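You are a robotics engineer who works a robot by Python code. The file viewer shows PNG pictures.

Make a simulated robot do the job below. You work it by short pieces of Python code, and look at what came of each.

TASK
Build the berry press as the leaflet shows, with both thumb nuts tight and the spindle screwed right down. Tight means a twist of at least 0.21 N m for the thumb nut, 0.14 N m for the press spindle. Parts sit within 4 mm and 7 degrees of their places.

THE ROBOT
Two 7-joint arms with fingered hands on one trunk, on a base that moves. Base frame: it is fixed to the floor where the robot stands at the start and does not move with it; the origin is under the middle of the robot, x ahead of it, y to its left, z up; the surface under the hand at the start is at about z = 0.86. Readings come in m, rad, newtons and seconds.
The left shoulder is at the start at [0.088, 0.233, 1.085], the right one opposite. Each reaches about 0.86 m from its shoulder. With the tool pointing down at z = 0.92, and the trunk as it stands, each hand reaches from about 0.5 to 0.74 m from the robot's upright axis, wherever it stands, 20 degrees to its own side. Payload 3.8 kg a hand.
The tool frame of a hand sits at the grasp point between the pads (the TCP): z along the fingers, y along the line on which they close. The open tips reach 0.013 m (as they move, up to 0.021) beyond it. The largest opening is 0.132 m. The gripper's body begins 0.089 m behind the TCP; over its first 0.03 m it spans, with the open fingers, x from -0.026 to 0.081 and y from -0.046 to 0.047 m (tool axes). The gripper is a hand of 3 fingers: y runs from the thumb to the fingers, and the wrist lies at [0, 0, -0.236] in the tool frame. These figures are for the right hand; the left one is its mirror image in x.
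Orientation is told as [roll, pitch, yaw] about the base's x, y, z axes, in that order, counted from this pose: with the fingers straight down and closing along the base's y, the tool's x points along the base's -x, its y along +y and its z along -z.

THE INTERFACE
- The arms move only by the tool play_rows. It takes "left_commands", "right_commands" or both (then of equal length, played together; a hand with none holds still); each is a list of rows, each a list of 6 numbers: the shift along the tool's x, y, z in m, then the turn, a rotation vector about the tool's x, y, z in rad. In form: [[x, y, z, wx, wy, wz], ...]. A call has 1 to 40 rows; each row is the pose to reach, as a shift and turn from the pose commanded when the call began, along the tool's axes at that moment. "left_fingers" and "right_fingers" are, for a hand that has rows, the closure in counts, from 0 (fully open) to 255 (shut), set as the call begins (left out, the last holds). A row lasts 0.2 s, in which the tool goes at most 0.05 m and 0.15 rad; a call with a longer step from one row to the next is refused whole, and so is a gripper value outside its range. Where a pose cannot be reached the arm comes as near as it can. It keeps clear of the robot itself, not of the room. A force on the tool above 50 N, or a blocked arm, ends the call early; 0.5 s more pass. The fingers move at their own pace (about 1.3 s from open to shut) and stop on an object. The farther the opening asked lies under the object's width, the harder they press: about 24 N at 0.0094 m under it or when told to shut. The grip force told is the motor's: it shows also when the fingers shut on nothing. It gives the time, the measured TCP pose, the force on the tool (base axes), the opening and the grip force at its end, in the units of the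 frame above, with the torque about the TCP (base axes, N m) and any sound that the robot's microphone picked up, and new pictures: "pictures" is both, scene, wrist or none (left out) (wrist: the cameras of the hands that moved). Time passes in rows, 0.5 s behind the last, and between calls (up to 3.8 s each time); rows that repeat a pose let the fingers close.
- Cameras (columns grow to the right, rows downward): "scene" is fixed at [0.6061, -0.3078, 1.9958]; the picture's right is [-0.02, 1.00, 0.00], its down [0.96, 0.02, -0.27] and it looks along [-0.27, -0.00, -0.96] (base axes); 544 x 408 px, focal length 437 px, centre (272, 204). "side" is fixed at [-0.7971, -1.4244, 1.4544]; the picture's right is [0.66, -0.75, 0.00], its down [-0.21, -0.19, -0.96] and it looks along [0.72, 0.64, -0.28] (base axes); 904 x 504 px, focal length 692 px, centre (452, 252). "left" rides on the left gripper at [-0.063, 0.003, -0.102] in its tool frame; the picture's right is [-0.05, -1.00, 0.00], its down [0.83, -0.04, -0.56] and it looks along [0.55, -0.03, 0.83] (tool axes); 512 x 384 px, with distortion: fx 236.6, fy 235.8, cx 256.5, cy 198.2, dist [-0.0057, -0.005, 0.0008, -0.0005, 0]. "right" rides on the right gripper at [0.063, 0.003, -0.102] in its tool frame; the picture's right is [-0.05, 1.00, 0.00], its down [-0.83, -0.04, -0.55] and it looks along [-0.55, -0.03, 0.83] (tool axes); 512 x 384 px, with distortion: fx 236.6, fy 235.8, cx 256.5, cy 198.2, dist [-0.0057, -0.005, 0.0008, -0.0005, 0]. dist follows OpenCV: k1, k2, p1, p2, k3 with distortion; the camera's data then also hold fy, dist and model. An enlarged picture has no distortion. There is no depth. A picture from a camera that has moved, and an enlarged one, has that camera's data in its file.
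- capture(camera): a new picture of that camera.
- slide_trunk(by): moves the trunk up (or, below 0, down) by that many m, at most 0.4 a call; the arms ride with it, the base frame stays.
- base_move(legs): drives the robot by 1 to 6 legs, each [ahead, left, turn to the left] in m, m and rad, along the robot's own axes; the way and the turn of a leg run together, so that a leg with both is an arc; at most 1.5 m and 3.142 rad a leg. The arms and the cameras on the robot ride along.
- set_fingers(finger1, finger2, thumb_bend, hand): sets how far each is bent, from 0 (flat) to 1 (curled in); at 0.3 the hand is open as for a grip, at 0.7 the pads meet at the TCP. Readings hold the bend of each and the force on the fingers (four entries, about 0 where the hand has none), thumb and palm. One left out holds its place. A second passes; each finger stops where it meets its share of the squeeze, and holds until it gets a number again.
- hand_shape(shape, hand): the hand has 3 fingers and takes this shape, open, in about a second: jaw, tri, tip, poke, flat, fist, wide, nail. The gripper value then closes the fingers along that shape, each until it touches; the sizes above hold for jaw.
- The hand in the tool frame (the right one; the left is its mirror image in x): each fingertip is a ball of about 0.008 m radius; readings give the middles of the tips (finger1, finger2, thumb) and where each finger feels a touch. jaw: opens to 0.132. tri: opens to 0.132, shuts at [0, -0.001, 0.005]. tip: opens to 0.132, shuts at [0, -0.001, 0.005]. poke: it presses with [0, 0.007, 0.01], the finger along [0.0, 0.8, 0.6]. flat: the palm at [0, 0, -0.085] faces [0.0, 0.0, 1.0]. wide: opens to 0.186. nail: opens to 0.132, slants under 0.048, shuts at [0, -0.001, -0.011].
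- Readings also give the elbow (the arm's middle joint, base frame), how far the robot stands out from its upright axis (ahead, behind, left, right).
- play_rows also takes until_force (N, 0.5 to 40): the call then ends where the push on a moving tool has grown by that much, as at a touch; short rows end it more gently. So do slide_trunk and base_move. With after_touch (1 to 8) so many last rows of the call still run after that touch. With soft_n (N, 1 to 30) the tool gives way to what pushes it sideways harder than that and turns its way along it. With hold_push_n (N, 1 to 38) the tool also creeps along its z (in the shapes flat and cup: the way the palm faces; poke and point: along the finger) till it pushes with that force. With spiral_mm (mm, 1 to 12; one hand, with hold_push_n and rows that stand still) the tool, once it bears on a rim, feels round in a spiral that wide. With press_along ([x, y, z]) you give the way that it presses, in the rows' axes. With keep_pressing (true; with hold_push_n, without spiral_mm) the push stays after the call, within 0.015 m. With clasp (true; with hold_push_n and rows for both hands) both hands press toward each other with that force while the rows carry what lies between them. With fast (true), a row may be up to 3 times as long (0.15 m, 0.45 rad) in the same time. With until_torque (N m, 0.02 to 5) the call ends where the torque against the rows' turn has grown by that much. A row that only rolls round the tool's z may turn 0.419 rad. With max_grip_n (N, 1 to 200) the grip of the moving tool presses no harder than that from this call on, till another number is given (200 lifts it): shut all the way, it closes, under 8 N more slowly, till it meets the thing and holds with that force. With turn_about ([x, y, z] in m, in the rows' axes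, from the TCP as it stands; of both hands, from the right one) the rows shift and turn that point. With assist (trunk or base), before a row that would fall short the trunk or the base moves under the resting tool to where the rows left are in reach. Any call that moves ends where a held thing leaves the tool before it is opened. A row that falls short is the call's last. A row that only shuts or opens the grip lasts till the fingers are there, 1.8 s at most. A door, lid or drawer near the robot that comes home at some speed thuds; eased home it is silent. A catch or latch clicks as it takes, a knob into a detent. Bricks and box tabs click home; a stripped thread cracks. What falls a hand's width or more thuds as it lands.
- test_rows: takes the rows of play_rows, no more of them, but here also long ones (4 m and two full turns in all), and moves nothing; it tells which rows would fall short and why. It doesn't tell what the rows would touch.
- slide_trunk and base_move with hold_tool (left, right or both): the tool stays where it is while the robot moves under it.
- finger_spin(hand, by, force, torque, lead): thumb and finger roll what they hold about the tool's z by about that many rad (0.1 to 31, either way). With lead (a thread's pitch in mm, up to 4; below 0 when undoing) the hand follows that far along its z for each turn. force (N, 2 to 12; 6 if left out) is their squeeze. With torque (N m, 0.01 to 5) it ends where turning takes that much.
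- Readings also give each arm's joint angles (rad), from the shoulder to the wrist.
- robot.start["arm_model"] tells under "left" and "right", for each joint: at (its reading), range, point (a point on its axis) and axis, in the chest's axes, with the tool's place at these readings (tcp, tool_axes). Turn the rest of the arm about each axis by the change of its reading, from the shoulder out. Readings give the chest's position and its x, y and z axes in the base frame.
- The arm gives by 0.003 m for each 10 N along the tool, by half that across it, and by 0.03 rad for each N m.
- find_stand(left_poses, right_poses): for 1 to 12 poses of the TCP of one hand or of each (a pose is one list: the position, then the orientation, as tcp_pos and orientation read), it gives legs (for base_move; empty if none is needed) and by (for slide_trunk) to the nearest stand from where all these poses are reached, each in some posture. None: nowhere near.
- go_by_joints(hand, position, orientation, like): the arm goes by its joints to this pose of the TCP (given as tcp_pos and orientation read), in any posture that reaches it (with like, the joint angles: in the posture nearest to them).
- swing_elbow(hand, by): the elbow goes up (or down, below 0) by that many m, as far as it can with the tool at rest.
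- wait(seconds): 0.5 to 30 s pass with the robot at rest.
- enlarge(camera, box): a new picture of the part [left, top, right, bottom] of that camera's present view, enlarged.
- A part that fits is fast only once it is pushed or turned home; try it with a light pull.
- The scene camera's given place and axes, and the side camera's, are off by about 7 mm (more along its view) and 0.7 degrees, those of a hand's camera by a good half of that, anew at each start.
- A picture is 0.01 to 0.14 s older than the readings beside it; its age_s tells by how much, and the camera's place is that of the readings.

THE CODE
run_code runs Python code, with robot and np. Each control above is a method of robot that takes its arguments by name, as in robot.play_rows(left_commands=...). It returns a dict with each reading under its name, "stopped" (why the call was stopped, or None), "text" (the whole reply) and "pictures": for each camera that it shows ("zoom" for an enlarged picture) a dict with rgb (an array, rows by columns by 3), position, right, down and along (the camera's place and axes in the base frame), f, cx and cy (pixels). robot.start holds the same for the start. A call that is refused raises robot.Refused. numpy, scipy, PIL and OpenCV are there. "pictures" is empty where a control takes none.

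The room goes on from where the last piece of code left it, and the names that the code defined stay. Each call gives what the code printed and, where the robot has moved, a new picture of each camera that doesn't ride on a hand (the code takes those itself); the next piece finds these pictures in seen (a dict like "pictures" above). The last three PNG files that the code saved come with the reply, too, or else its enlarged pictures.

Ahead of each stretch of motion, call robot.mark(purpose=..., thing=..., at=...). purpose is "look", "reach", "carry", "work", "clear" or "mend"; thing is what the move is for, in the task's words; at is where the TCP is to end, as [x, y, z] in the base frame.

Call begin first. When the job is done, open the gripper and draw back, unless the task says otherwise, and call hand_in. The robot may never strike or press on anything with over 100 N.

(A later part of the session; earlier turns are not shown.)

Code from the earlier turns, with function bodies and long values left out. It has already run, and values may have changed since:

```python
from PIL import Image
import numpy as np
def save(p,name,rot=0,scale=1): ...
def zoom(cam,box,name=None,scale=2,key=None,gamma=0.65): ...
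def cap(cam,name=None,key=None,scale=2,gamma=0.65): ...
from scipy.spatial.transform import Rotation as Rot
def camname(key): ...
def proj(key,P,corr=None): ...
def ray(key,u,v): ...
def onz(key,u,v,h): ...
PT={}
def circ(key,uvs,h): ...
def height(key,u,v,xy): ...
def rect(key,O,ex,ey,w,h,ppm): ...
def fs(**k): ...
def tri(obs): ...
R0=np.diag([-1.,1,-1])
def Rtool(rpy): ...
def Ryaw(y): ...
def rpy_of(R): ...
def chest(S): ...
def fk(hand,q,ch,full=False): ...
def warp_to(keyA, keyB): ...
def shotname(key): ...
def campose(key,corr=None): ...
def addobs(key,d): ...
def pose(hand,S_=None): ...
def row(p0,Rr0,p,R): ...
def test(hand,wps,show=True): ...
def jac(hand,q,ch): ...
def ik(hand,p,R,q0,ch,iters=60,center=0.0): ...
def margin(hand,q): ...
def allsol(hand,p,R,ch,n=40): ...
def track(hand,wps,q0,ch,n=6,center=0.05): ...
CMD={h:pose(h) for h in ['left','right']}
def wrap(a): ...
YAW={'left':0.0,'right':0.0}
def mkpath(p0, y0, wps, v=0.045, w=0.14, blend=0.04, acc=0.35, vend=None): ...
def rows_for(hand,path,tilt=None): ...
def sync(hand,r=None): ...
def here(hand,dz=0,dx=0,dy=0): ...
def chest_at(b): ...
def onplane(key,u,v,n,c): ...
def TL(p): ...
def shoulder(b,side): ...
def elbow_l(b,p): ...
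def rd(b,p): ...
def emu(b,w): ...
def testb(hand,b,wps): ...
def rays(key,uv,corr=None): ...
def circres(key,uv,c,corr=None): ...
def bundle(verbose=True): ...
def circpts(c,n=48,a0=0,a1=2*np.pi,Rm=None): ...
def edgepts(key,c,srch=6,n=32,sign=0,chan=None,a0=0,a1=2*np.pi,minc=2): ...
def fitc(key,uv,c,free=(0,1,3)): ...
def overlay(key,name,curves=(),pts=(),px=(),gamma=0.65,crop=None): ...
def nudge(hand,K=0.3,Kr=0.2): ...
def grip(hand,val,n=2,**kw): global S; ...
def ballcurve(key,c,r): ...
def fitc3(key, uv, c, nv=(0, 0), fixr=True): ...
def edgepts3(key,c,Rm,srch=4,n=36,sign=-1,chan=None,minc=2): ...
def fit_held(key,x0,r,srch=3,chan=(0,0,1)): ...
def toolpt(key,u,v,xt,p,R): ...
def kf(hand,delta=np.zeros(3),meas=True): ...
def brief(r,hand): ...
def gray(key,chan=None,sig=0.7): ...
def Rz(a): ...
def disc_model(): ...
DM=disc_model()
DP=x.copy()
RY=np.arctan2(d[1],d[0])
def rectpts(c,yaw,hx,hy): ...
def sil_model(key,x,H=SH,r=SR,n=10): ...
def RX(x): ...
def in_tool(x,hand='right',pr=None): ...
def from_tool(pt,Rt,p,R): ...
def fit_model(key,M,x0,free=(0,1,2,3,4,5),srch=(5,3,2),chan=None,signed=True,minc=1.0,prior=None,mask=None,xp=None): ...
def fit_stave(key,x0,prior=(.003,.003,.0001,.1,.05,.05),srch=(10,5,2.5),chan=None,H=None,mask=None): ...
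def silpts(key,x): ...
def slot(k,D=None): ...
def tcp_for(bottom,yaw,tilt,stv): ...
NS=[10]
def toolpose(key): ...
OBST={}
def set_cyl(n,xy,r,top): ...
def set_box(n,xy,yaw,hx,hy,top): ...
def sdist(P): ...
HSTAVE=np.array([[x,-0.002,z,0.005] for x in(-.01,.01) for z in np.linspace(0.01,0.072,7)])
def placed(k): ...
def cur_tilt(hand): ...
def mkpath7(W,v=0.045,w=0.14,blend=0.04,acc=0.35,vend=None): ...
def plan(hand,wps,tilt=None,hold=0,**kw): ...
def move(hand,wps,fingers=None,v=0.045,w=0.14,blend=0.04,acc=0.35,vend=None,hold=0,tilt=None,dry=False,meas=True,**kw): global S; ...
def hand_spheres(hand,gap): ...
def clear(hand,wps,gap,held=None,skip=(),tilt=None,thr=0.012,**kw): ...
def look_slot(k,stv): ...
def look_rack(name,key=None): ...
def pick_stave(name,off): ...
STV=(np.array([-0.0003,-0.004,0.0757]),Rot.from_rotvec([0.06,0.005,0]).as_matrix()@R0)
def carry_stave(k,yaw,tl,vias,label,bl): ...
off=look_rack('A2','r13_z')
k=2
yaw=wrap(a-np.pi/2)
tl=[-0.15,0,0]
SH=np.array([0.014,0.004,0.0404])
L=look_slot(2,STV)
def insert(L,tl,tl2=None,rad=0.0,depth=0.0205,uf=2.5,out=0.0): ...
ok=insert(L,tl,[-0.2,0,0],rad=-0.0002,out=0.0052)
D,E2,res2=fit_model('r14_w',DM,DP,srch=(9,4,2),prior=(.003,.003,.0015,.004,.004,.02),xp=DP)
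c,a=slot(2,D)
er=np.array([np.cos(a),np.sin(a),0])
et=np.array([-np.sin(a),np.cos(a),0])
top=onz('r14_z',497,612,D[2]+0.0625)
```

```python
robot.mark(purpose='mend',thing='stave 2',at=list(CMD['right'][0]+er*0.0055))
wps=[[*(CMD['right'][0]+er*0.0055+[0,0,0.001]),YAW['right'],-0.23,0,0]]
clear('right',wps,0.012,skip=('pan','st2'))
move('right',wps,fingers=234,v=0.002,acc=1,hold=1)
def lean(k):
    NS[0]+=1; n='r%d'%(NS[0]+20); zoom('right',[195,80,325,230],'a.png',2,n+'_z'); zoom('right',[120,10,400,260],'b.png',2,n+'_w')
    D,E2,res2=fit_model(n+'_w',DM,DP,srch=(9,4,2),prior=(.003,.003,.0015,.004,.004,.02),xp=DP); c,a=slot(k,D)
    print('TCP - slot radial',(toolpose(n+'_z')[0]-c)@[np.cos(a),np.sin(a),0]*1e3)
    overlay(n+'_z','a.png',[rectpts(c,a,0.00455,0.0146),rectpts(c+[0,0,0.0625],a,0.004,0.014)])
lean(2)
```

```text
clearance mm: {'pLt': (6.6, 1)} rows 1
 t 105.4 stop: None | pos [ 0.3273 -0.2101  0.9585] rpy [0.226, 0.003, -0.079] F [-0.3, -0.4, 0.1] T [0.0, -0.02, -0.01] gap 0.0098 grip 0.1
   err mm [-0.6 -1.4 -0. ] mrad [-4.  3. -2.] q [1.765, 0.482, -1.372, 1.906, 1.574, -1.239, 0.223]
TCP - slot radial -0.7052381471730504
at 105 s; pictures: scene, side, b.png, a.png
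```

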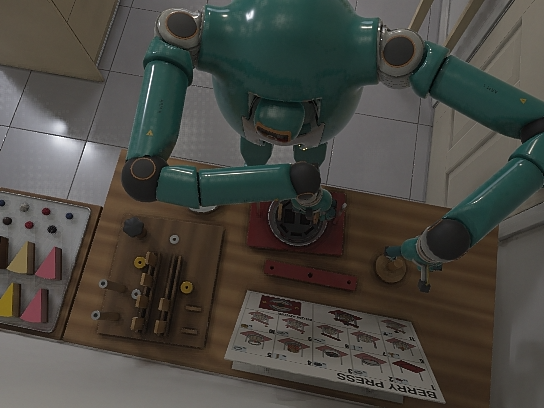

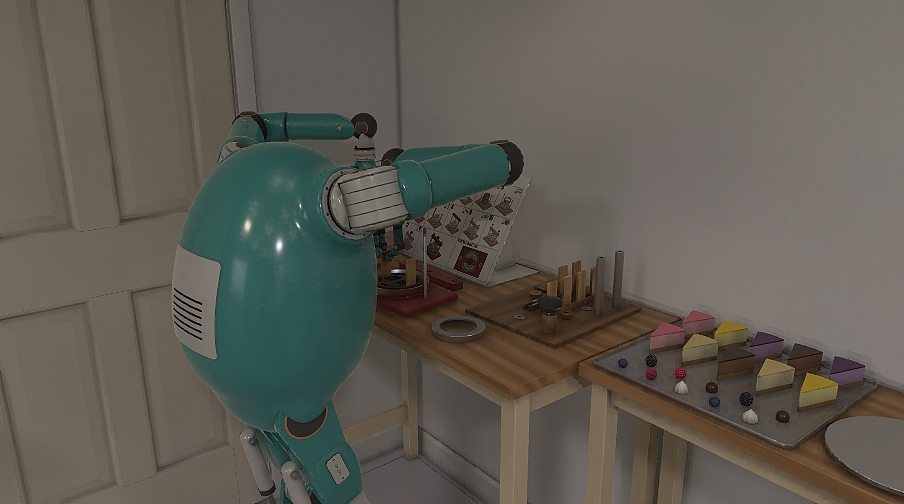

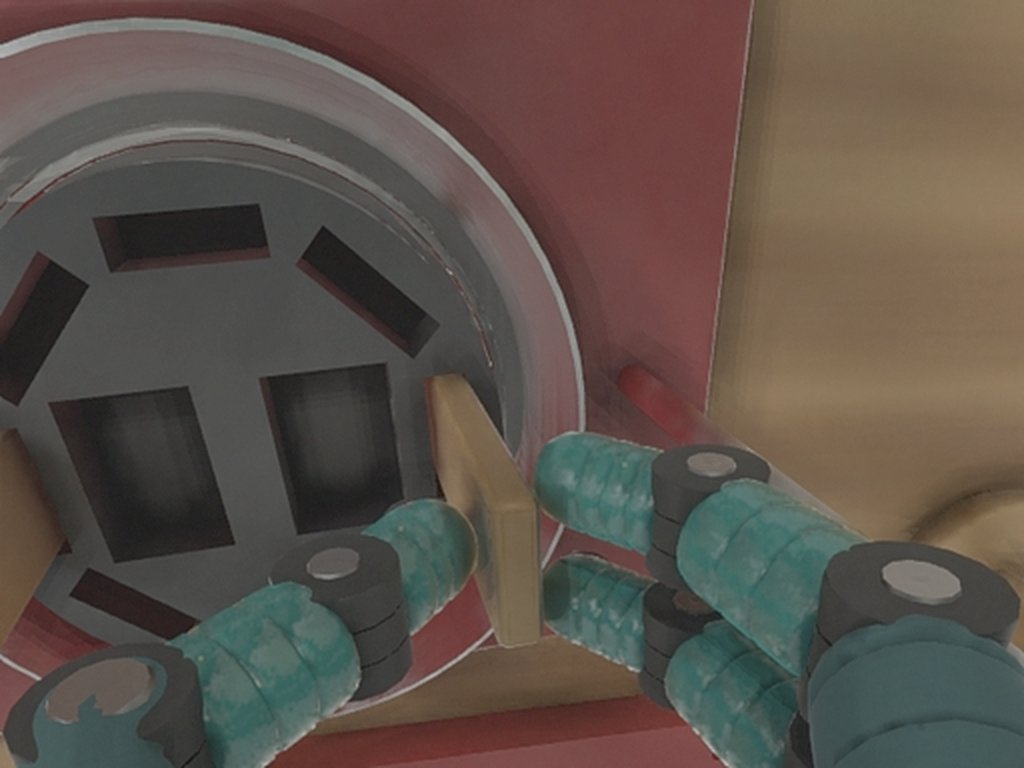

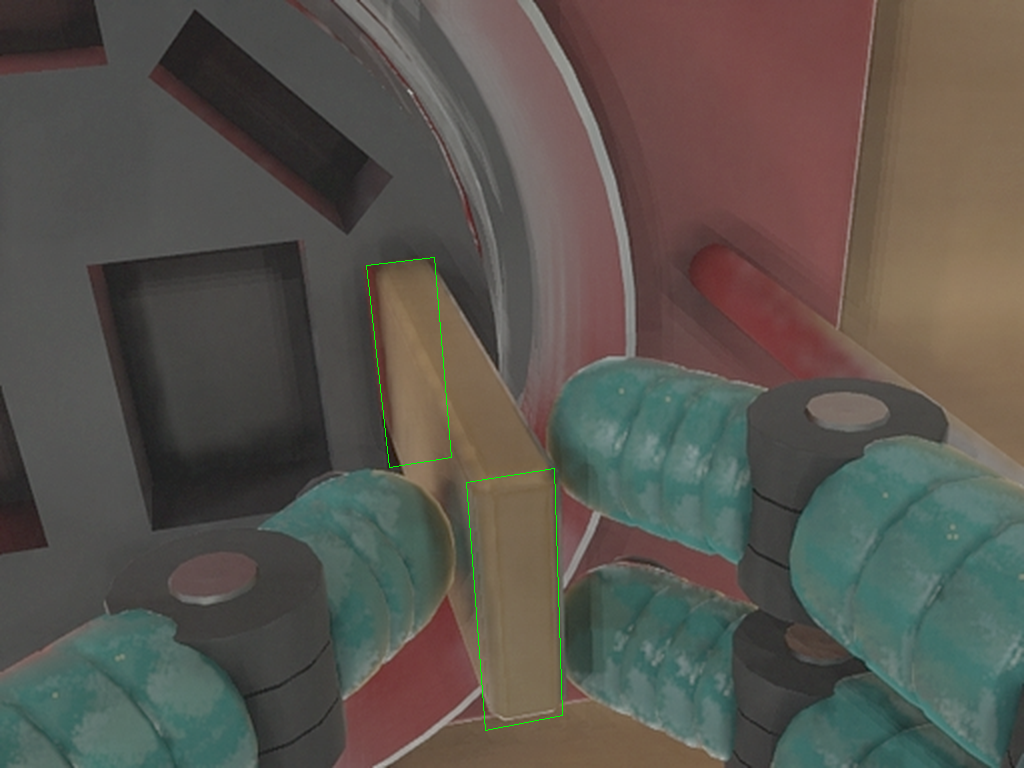

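```python
def leave_to(name,vias,label,bl,gapv=218):
    p1=CMD['right'][0].copy(); y=YAW['right']; t=cur_tilt('right')
    wps=[[*(p1+[0,0,0.03]),y,*t]]+vias+[[*PT[name][:2],1.01,RY],[*PT[name][:2],0.968,RY]]
    cl=clear('right',wps,0.019,blend=bl,acc=0.25,skip=('pan',))
    if cl>0.001 and move('right',wps,blend=bl,acc=0.25,dry=True):
        robot.mark(purpose='reach',thing=label,at=[*PT[name][:2],0.943])
        move('right',wps,blend=bl,acc=0.25,fingers=gapv)
        return look_rack(name)
STV=(np.array([-0.0008,-0.003,0.0757]),Rot.from_rotvec([0.05,0.005,0]).as_matrix()@R0)
def check_scene(name='b.png'):
    zoom('scene',[250,175,345,255],name,2,'s_chk')
    x,E,res=fit_model('s_chk',DM,DP,(0,1,5),srch=(4,2,2)); print('disc',x,len(res),np.median(np.abs(res)).round(2))
    overlay('s_chk',name,[rectpts(slot(k)[0]+[0,0,0.0625],slot(k)[1],0.004,0.014) for k in range(8) if 'st%d'%k in OBST],[PT['pRt'],PT['pLt']])
off=leave_to('A3',[[0.37,-0.25,1.04,-0.09,-0.1,0,0],[0.46,-0.40,1.04,RY]],'stave 3',[0.01,0.04,0.06,0.02])
check_scene('t1.png')
pick_stave('A3',off)
k=3; c,a=slot(k); yaw=wrap(a-np.pi/2); tl=[-0.045,0,0]
L=carry_stave(k,yaw,tl,[[0.40,-0.33,1.06,yaw*0.7,*tl]],'stave 3',[0.025,0.06,0.02])
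Image.open('t1.png').save('c.png')
```

```text
clearance mm: {'pLt': (5.7, 1), 'A3': (11.8, 15), 'st2': (3.8, 1)} rows 15
  test 15 every row is in reach
 t 108.8 stop: None | pos [ 0.5534 -0.5798  0.9696] rpy [-0.003, 0.0, -0.112] F [0.4, 0.6, 0.8] T [-0.01, -0.01, 0.02] gap 0.0183 grip 0.0
   err mm [-0.4  0.1  1.6] mrad [-3.  0.  4.] q [1.627, 0.948, -1.368, 1.22, 1.691, -1.513, -0.923]
rack A3 n 60 0.17 offset mm [  0.9   0.5 -20.8]
disc [ 0.3248 -0.2545  0.9015  0.      0.     -0.076 ] 121 0.21
 t 109.8 stop: None | pos [ 0.5544 -0.5781  0.945 ] rpy [-0.003, -0.002, -0.112] F [-1.5, -0.8, 0.3] T [-0.02, 0.02, -0.02] gap 0.0183 grip 0.0
   err mm [-0.2  1.4  1.8] mrad [-3. -2.  4.] q [1.587, 0.929, -1.374, 1.213, 1.667, -1.475, -0.923]
 t 111.0 stop: None | pos [ 0.5545 -0.5781  0.945 ] rpy [-0.003, -0.002, -0.112] F [-0.1, 0.02, 0.17] T [0.01, 0.01, 0.01] gap 0.0043 grip 16.1
    right_touch : [[0.0119, 0.0051, 0.0051], [-0.0119, 0.0039, 0.0051], [-0.0001, -0.0032, 0.0035]]
   tips [[0.0119, 0.0098, 0.0053], [-0.0116, 0.0101, 0.0048], [-0.0002, -0.0099, 0.0044]] ff [7.1, 6.9, 0.1, 0.0, 14.0, 0.0] bend [0.69, 0.69, 0.69]
  clearance mm: {'st2': (5.8, 14)} rows 16
  test 16 every row is in reach
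 t 115.1 stop: None | pos [ 0.2928 -0.2203  0.9846] rpy [0.04, 0.01, 0.708] F [0.5, 0.1, -0.3] T [-0.04, -0.02, -0.05] gap 0.0043 grip 16.0
    right_touch : [[0.0113, 0.0038, 0.0048], [-0.012, 0.0044, 0.0053], [0.0001, -0.0029, 0.0037]]
   err mm [-1.8  0.1  0.3] mrad [-10.   4.  -0.] q [1.852, 0.393, -1.332, 1.868, 1.723, -1.454, -0.504]
stave n 56 0.12 disc n 96 0.17 [ 0.3227 -0.2542  0.9015 -0.0004 -0.0004 -0.0765]
bottom - slot mm: radial 1.17 tang 2.00 up 7.90 | lean deg: out 0.5 tang -0.3 | yaw err deg 0.1
in tool [ 0.     -0.0025  0.0757] [ 0.0496 -0.0002 -0.0013]
at 115 s; pictures: scene, side, a.png, b.png, c.png
```

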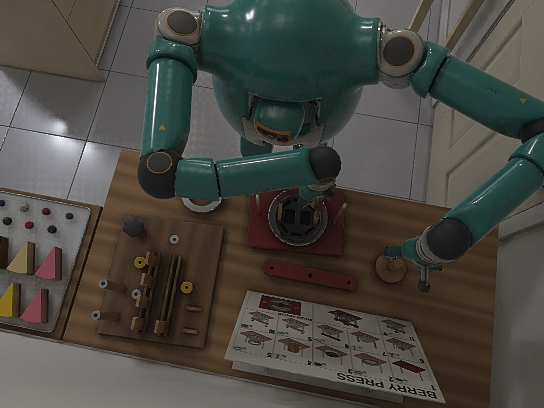

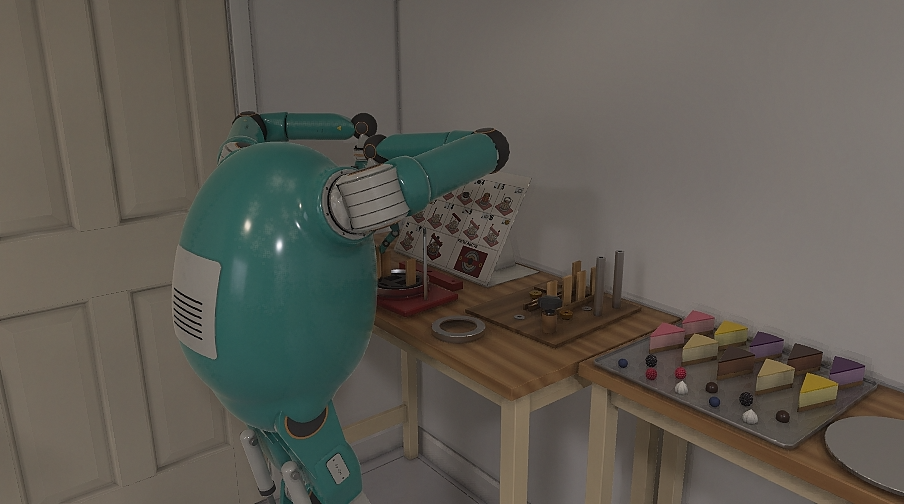

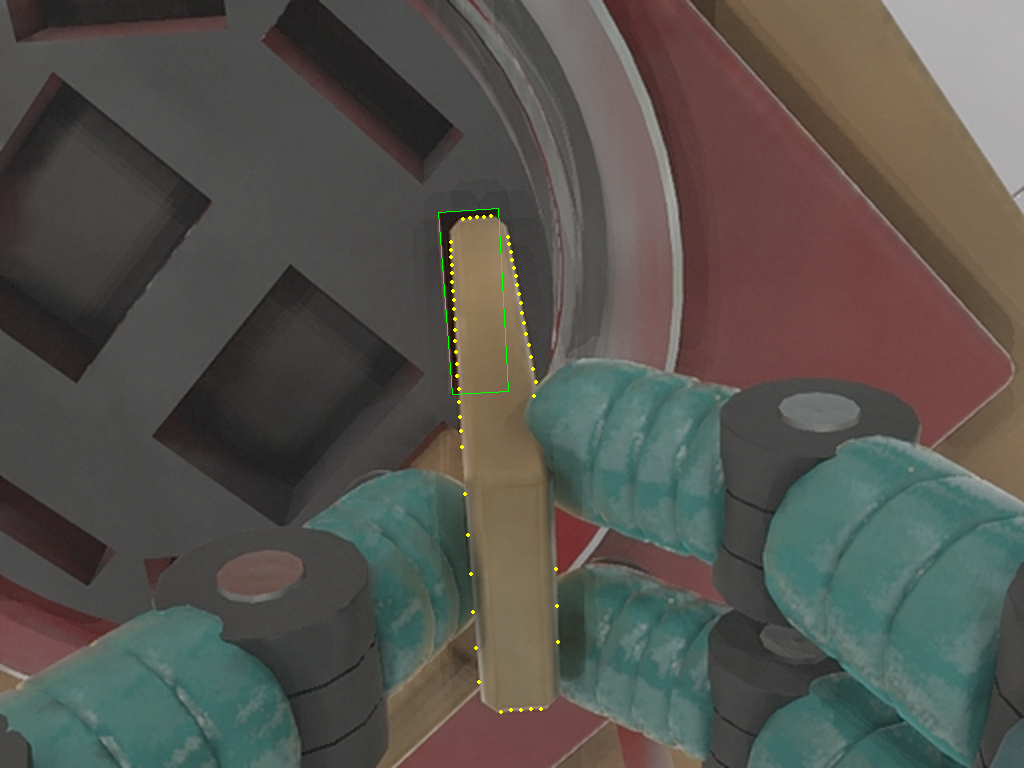

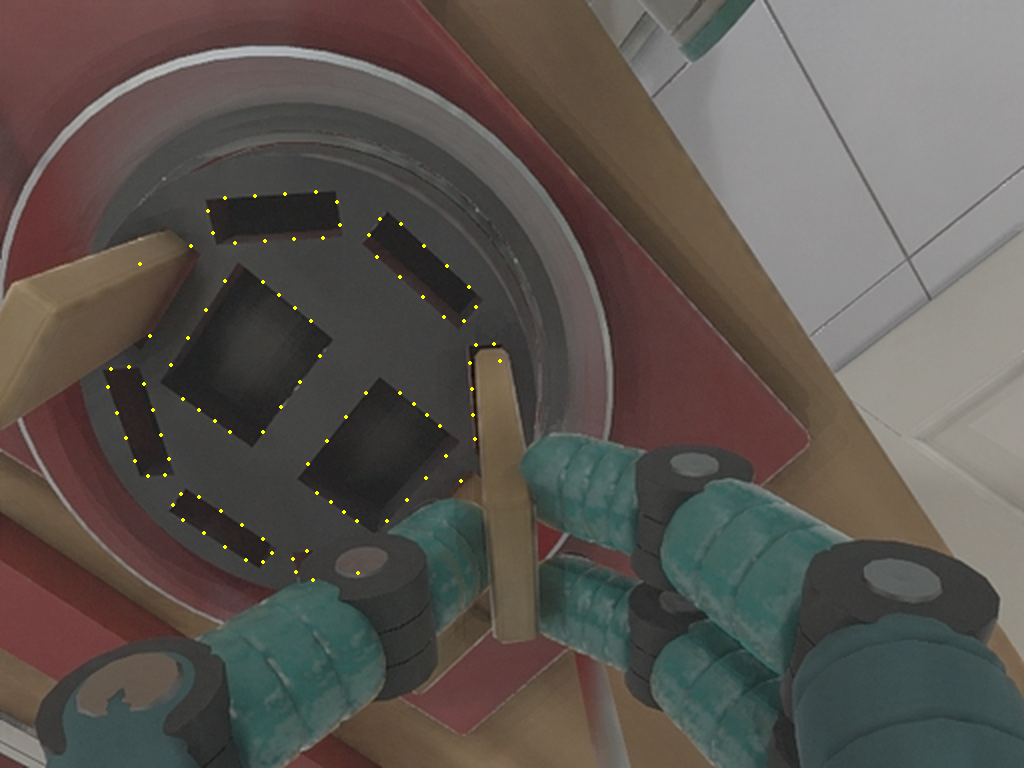

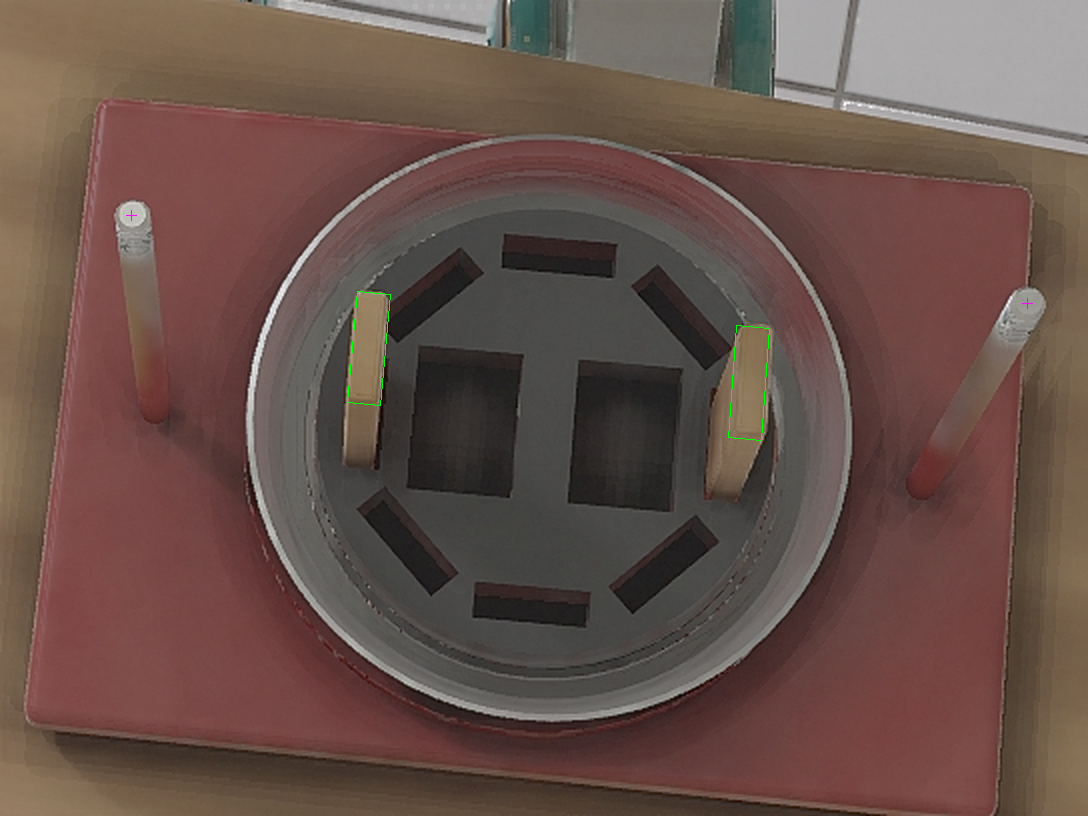

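```python
def seat(k,L,tl,label):
    out=-(L['up']@L['er'])*0.07
    ok=insert(L,tl,out=np.clip(out,-0.002,0.002))
    assert ok,'not seated'
    robot.mark(purpose='clear',thing=label,at=list(CMD['right'][0]+[0,0,0.05]))
    grip('right',218,1); placed(k)
seat(3,L,tl,'stave 3')
off=leave_to('A4',[[0.35,-0.25,1.045,0.55,0,0,0],[0.46,-0.40,1.045,0.15]],'stave 4',[0.01,0.04,0.06,0.02])
check_scene('t1.png')
pick_stave('A4',off)
k=4; c,a=slot(k); yaw=wrap(a-np.pi/2)
L=carry_stave(k,yaw,tl,[[0.42,-0.33,1.065,yaw*0.7,*tl]],'stave 4',[0.025,0.06,0.02])
Image.open('t1.png').save('c.png')
```

```text
clearance mm: {'st2': (11.8, 7)} rows 7
 t 117.1 stop: stopped in row 7 (right hand): the force on the tool changed by as much as was asked; the commanded pose now lies on the row's line, as far along as the tool got | pos [ 0.2969 -0.2198  0.96  ] rpy [0.041, 0.009, 0.707] F [-0.1, -0.6, 1.3] T [0.0, 0.01, 0.01] gap 0.0043 grip 16.4
    right_touch : [[0.0117, 0.0044, 0.0054], [-0.0127, 0.0037, 0.005], [0.0001, -0.0039, 0.0049]]
   bottom z 0.8843 [7.7, 7.8, 0.1, 0.0, 15.4, 0.0]
 t 118.3 stop: None | pos [ 0.2969 -0.2198  0.9595] rpy [0.041, 0.011, 0.707] F [-0.1, 0.09, 0.63] T [-0.01, -0.01, 0.0] gap 0.0184 grip 0.0
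   tips [[0.0121, 0.0172, 0.0052], [-0.0121, 0.0172, 0.0047], [0.0001, -0.018, 0.0043]] ff [0.1, 0.1, 0.0, 0.0, 0.1, 0.0] bend [0.65, 0.64, 0.64]
  clearance mm: {'A4': (11.8, 16), 'st3': (3.6, 1)} rows 16
  test 16 every row is in reach
 t 122.0 stop: None | pos [ 0.606  -0.5853  0.9702] rpy [-0.003, -0.004, -0.116] F [0.7, 0.5, 0.1] T [-0.01, -0.01, -0.04] gap 0.0185 grip 0.1
   err mm [0.4 0.6 2.2] mrad [-3. -4.  0.] q [1.669, 0.747, -1.41, 0.789, 1.712, -1.529, -1.148]
rack A4 n 61 0.26 offset mm [  1.9   0.6 -21.3]
disc [ 0.3248 -0.2545  0.9015  0.      0.     -0.0765] 113 0.29
 t 123.0 stop: None | pos [ 0.6082 -0.5859  0.9447] rpy [-0.003, -0.004, -0.116] F [-0.4, 0.5, -0.5] T [-0.01, -0.03, 0.02] gap 0.0185 grip 0.0
   err mm [ 0.6 -0.6  1.5] mrad [-3. -4.  0.] q [1.627, 0.719, -1.405, 0.764, 1.695, -1.491, -1.155]
 t 124.1 stop: None | pos [ 0.6082 -0.5861  0.9447] rpy [-0.003, -0.004, -0.116] F [-0.03, -0.03, 0.09] T [0.02, 0.0, 0.05] gap 0.0052 grip 15.9
    right_touch : [[0.0123, 0.0039, 0.0055], [-0.0107, 0.004, 0.0049], [-0.0001, -0.0037, 0.004]]
   tips [[0.0122, 0.0104, 0.005], [-0.0121, 0.0106, 0.0042], [-0.0002, -0.0105, 0.0045]] ff [5.2, 5.3, 0.0, 0.1, 10.3, 0.1] bend [0.69, 0.69, 0.68]
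  clearance mm: {'st3': (6.8, 18)} rows 18
  test 18 every row is in reach
 t 128.3 stop: None | pos [ 0.2798 -0.2502  0.9847] rpy [0.049, 0.01, 1.494] F [-0.5, -0.9, 0.2] T [-0.02, -0.03, -0.01] gap 0.0058 grip 16.0
    right_touch : [[0.0115, 0.0036, 0.0045], [-0.0105, 0.0044, 0.0055], [-0.0005, -0.0044, 0.0036]]
   err mm [0.5 1.6 0.4] mrad [-10.   5.   0.] q [1.81, 0.454, -1.302, 1.97, 1.726, -1.506, -1.253]
stave n 54 0.27 disc n 91 0.17 [ 0.3239 -0.254   0.9014  0.0008 -0.0023 -0.0784]
bottom - slot mm: radial 0.25 tang 1.49 up 7.83 | lean deg: out -0.0 tang -1.1 | yaw err deg -0.2
in tool [ 0.0009 -0.0028  0.0756] [0.0503 0.0146 0.0065]
at 128 s; pictures: scene, side, a.png, b.png, c.png
```

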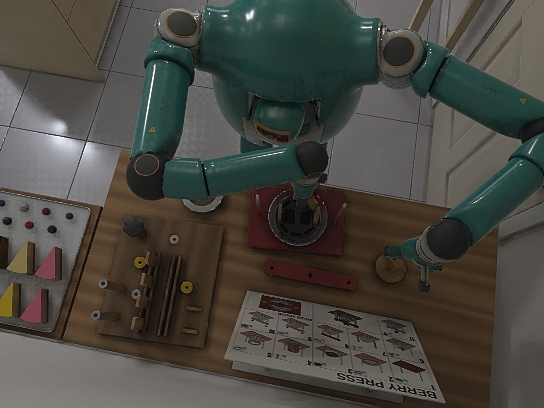

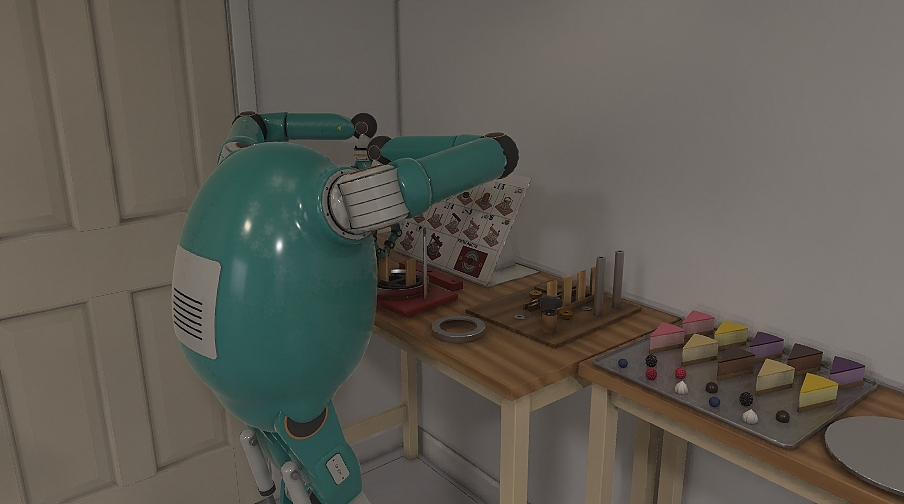

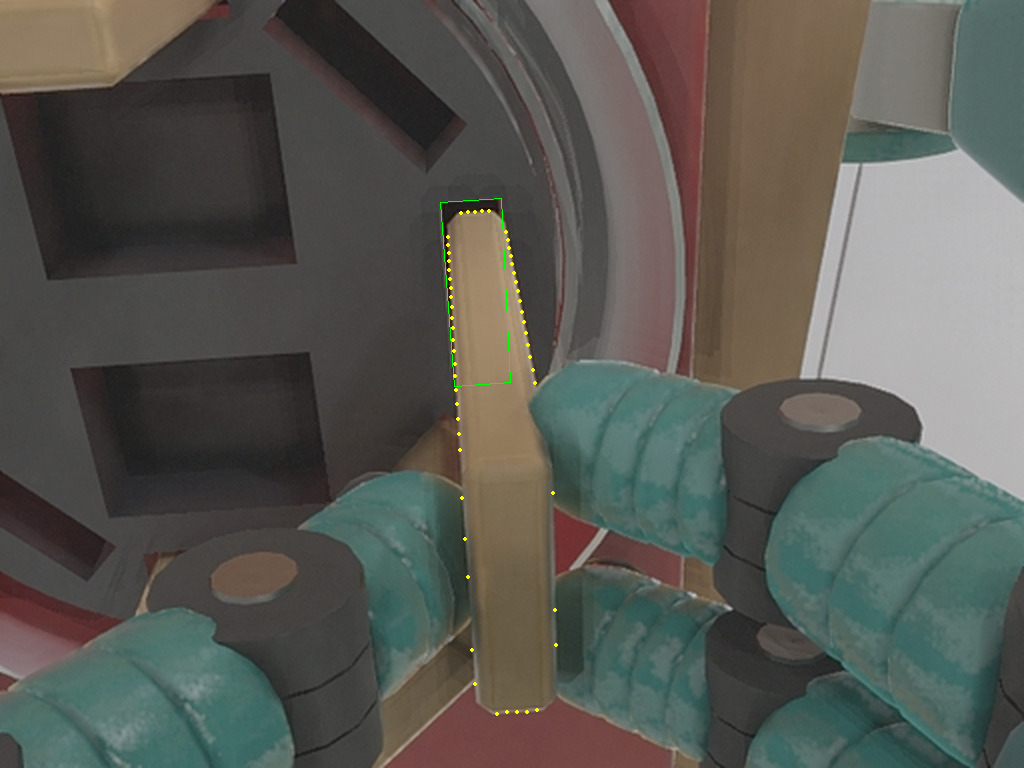

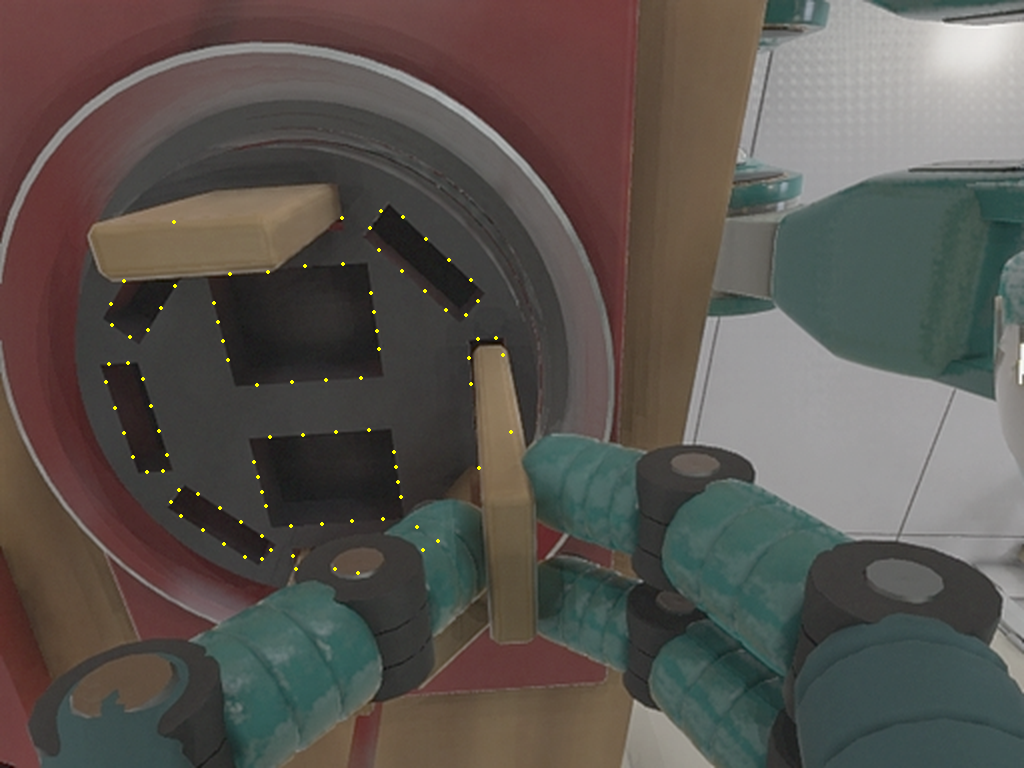

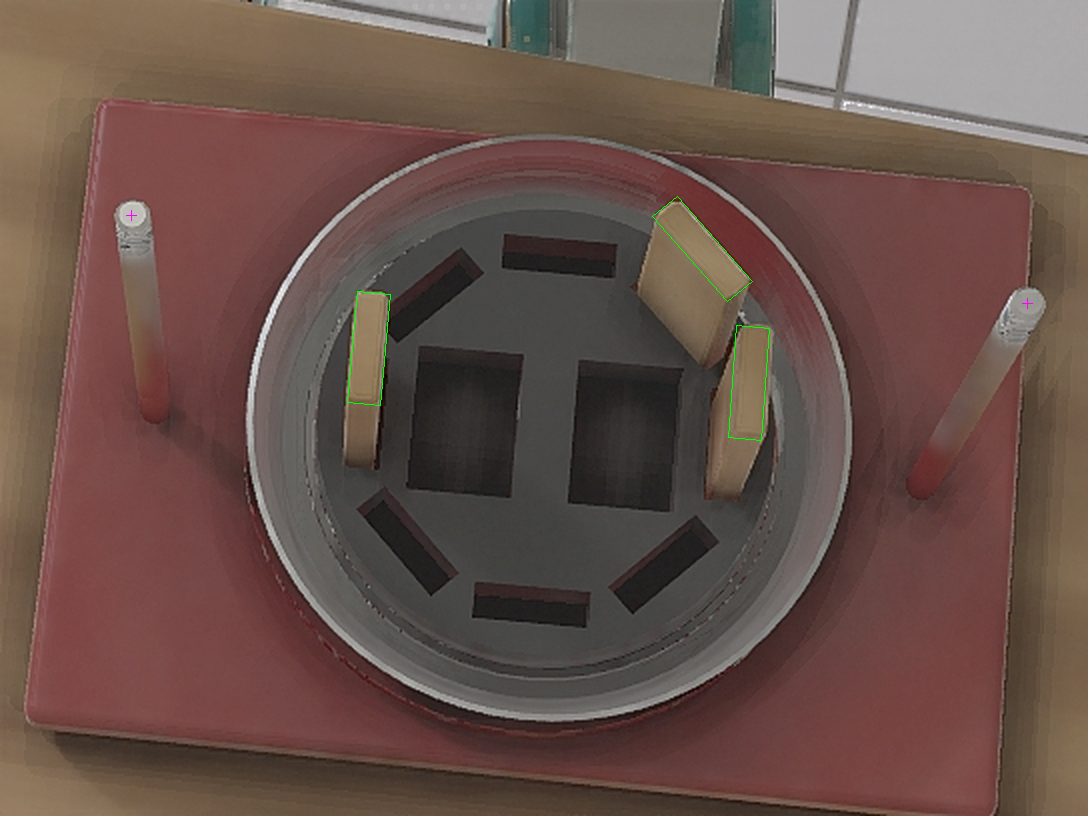

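```python
seat(4,L,tl,'stave 4')
off=leave_to('B1',[[0.31,-0.255,1.045,1.4,0,0,0],[0.42,-0.36,1.05,0.7]],'stave 5',[0.01,0.03,0.06,0.02])
check_scene('t1.png')
pick_stave('B1',off+Rz(RY)@[-0.0004,0,0])
k=5; c,a=slot(k); yaw=wrap(a-np.pi/2); print(yaw)
L=carry_stave(k,yaw,tl,[[0.41,-0.36,1.065,yaw*0.6,*tl],[0.36,-0.285,1.065,yaw*0.85,*tl]],'stave 5',[0.025,0.06,0.04,0.02])
Image.open('t1.png').save('c.png')
```

```text
clearance mm: {} rows 7
 t 130.4 stop: stopped in row 7 (right hand): the force on the tool changed by as much as was asked; the commanded pose now lies on the row's line, as far along as the tool got | pos [ 0.2806 -0.2504  0.9579] rpy [0.048, 0.005, 1.494] F [-0.2, -0.1, 1.1] T [-0.02, 0.02, -0.02] gap 0.0057 grip 15.6
    right_touch : [[0.0115, 0.004, 0.0039], [-0.0109, 0.0041, 0.0042], [0.0001, -0.0033, 0.0039]]
   bottom z 0.8822 [7.1, 7.7, 0.0, 0.1, 14.6, 0.1]
 t 131.5 stop: None | pos [ 0.2807 -0.2504  0.9576] rpy [0.046, 0.005, 1.494] F [-0.05, -0.21, 0.56] T [-0.02, 0.01, -0.01] gap 0.0201 grip 0.0
   tips [[0.0119, 0.0172, 0.0053], [-0.0121, 0.0179, 0.0057], [0.0, -0.0178, 0.0033]] ff [0.1, 0.0, 0.1, 0.0, 0.0, 0.0] bend [0.65, 0.65, 0.64]
  clearance mm: {'B1': (11.8, 17), 'st4': (4.8, 1)} rows 17
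  test 17 every row is in reach
 t 135.4 stop: None | pos [ 0.4435 -0.6218  0.968 ] rpy [-0.004, 0.002, -0.121] F [-0.8, -0.2, 0.7] T [0.01, 0.01, 0.0] gap 0.0204 grip 0.1
   err mm [-0.1  0.5  0. ] mrad [-4.  2. -5.] q [1.578, 1.323, -1.396, 1.763, 1.719, -1.431, -0.756]
rack B1 n 59 0.11 offset mm [  1.5   0.8 -20.1]
disc [ 0.3249 -0.2544  0.9015  0.      0.     -0.0772] 109 0.27
 t 136.4 stop: None | pos [ 0.4447 -0.6199  0.9432] rpy [-0.003, 0.002, -0.119] F [-0.2, 0.6, -0.2] T [-0.01, 0.02, 0.0] gap 0.0204 grip 0.1
   err mm [0.1 1.5 0. ] mrad [-3.  2. -3.] q [1.536, 1.299, -1.408, 1.756, 1.682, -1.389, -0.749]
 t 137.9 stop: None | pos [ 0.4449 -0.6198  0.9434] rpy [-0.003, 0.002, -0.119] F [0.07, 0.08, 0.21] T [0.01, -0.02, -0.01] gap 0.0064 grip 16.7
    right_touch : [[0.0119, 0.0036, 0.0039], [-0.0112, 0.0035, 0.0054], [-0.0002, -0.0041, 0.0032]]
   tips [[0.0123, 0.0092, 0.0035], [-0.0117, 0.0087, 0.0052], [0.0001, -0.0099, 0.003]] ff [6.6, 6.7, 0.0, 0.0, 13.0, 0.0] bend [0.7, 0.7, 0.68]
2.278917499699319
  clearance mm: {'st6': (1.7, 21), 'st4': (6.8, 23)} rows 23
at 138 s; pictures: scene, side, a.png, t1.png, c.png
```

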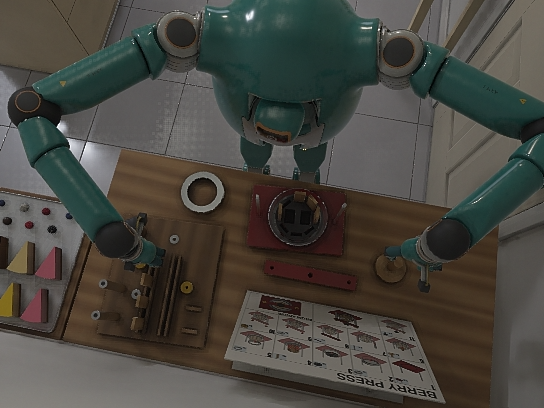

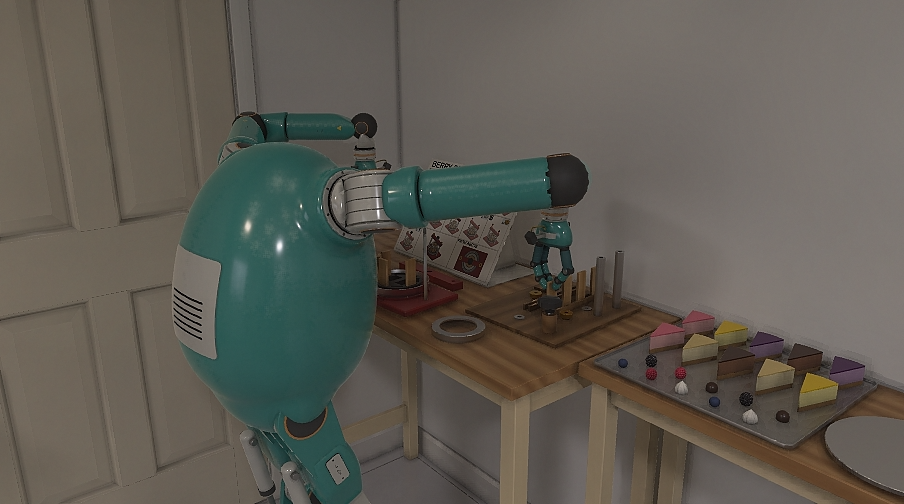

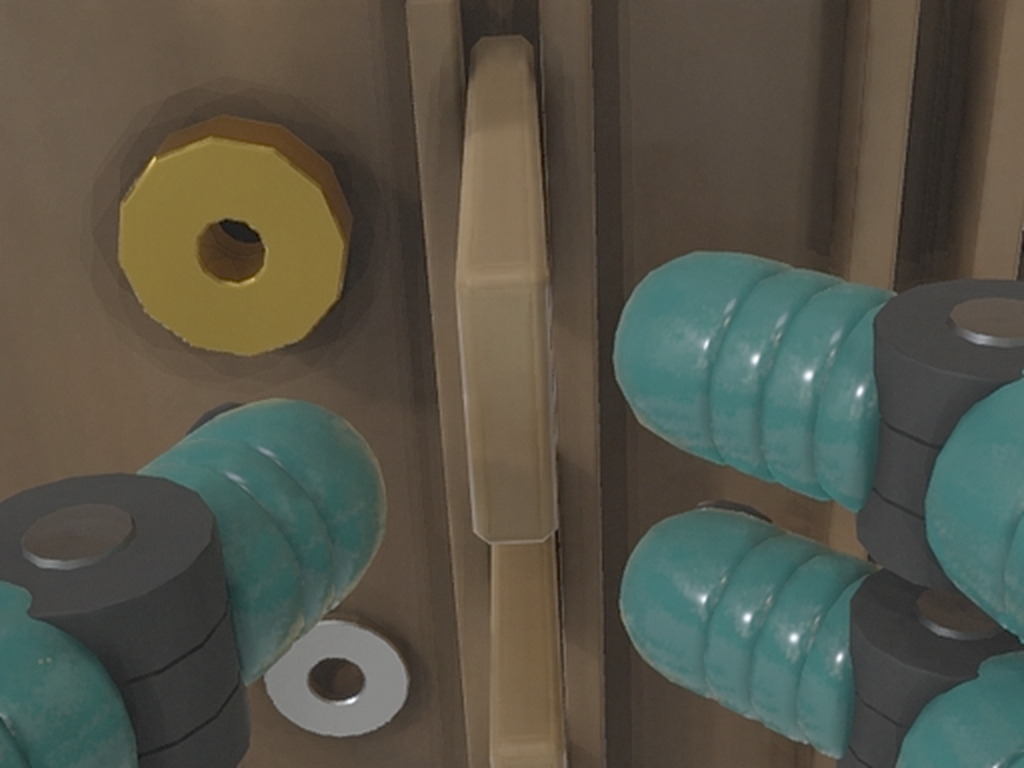

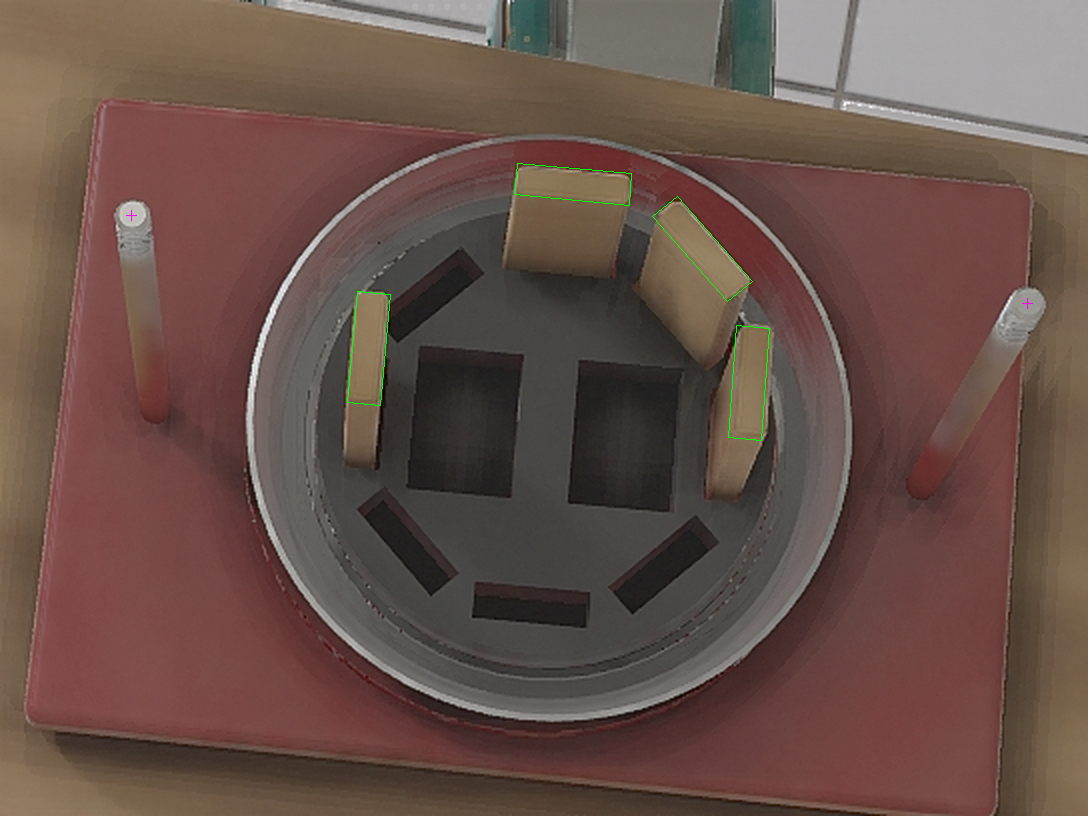

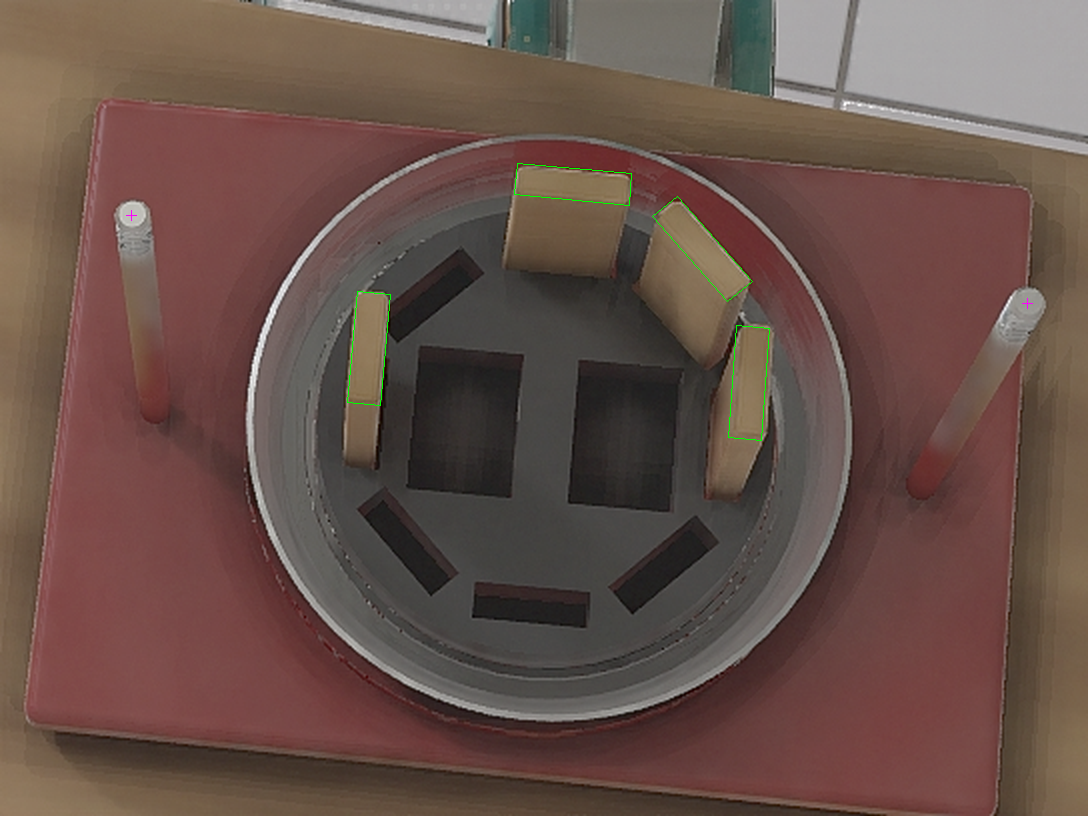

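```python
def carry_stave(k,yaw,tl,vias,label,bl):
    c,a=slot(k); T=tcp_for(c+[0,0,0.007],yaw,tl,STV)
    wps=[here('right',0.10)]+vias+[[T[0],T[1],1.072,yaw,*tl],[*T,yaw,*tl]]
    cl=clear('right',wps,0.005,held=HSTAVE,blend=bl,acc=0.3,vend=0.15,v=0.04,skip=('pan',))
    if cl>0.004 and move('right',wps,blend=bl,acc=0.3,vend=0.15,v=0.04,dry=True):
        robot.mark(purpose='carry',thing=label,at=[T[0],T[1],0.959])
        move('right',wps,blend=bl,acc=0.3,vend=0.15,v=0.04)
        return look_slot(k,STV)
STV=(np.array([0.0,-0.0028,0.0757]),Rot.from_rotvec([0.05,0.005,0]).as_matrix()@R0)
L=carry_stave(k,yaw,tl,[[0.41,-0.36,1.07,yaw*0.65,*tl],[0.36,-0.285,1.075,yaw*0.9,*tl]],'stave 5',[0.025,0.06,0.04,0.015])
```

```text
clearance mm: {'st6': (6.0, 26), 'st4': (6.0, 26)} rows 26
  test 26 every row is in reach
 t 143.5 stop: None | pos [ 0.2891 -0.2833  0.984 ] rpy [0.047, 0.0, 2.277] F [0.2, 0.4, 0.4] T [-0.03, 0.01, 0.01] gap 0.0064 grip 15.7
    right_touch : [[0.012, 0.0036, 0.0038], [-0.0108, 0.0034, 0.0035], [-0.0007, -0.0039, 0.0035]]
   err mm [-1.2  0.7 -0.2] mrad [-1.  2. -2.] q [1.752, 0.525, -1.265, 2.023, 1.698, -1.574, -2.065]
stave n 53 0.23 disc n 87 0.18 [ 0.3238 -0.2541  0.902  -0.0009 -0.0019 -0.0777]
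bottom - slot mm: radial -1.07 tang -1.31 up 7.62 | lean deg: out -0.0 tang 0.0 | yaw err deg -0.1
in tool [-0.0002 -0.0027  0.0756] [0.0436 0.0057 0.0021]
at 144 s; pictures: scene, side, a.png, b.png
```

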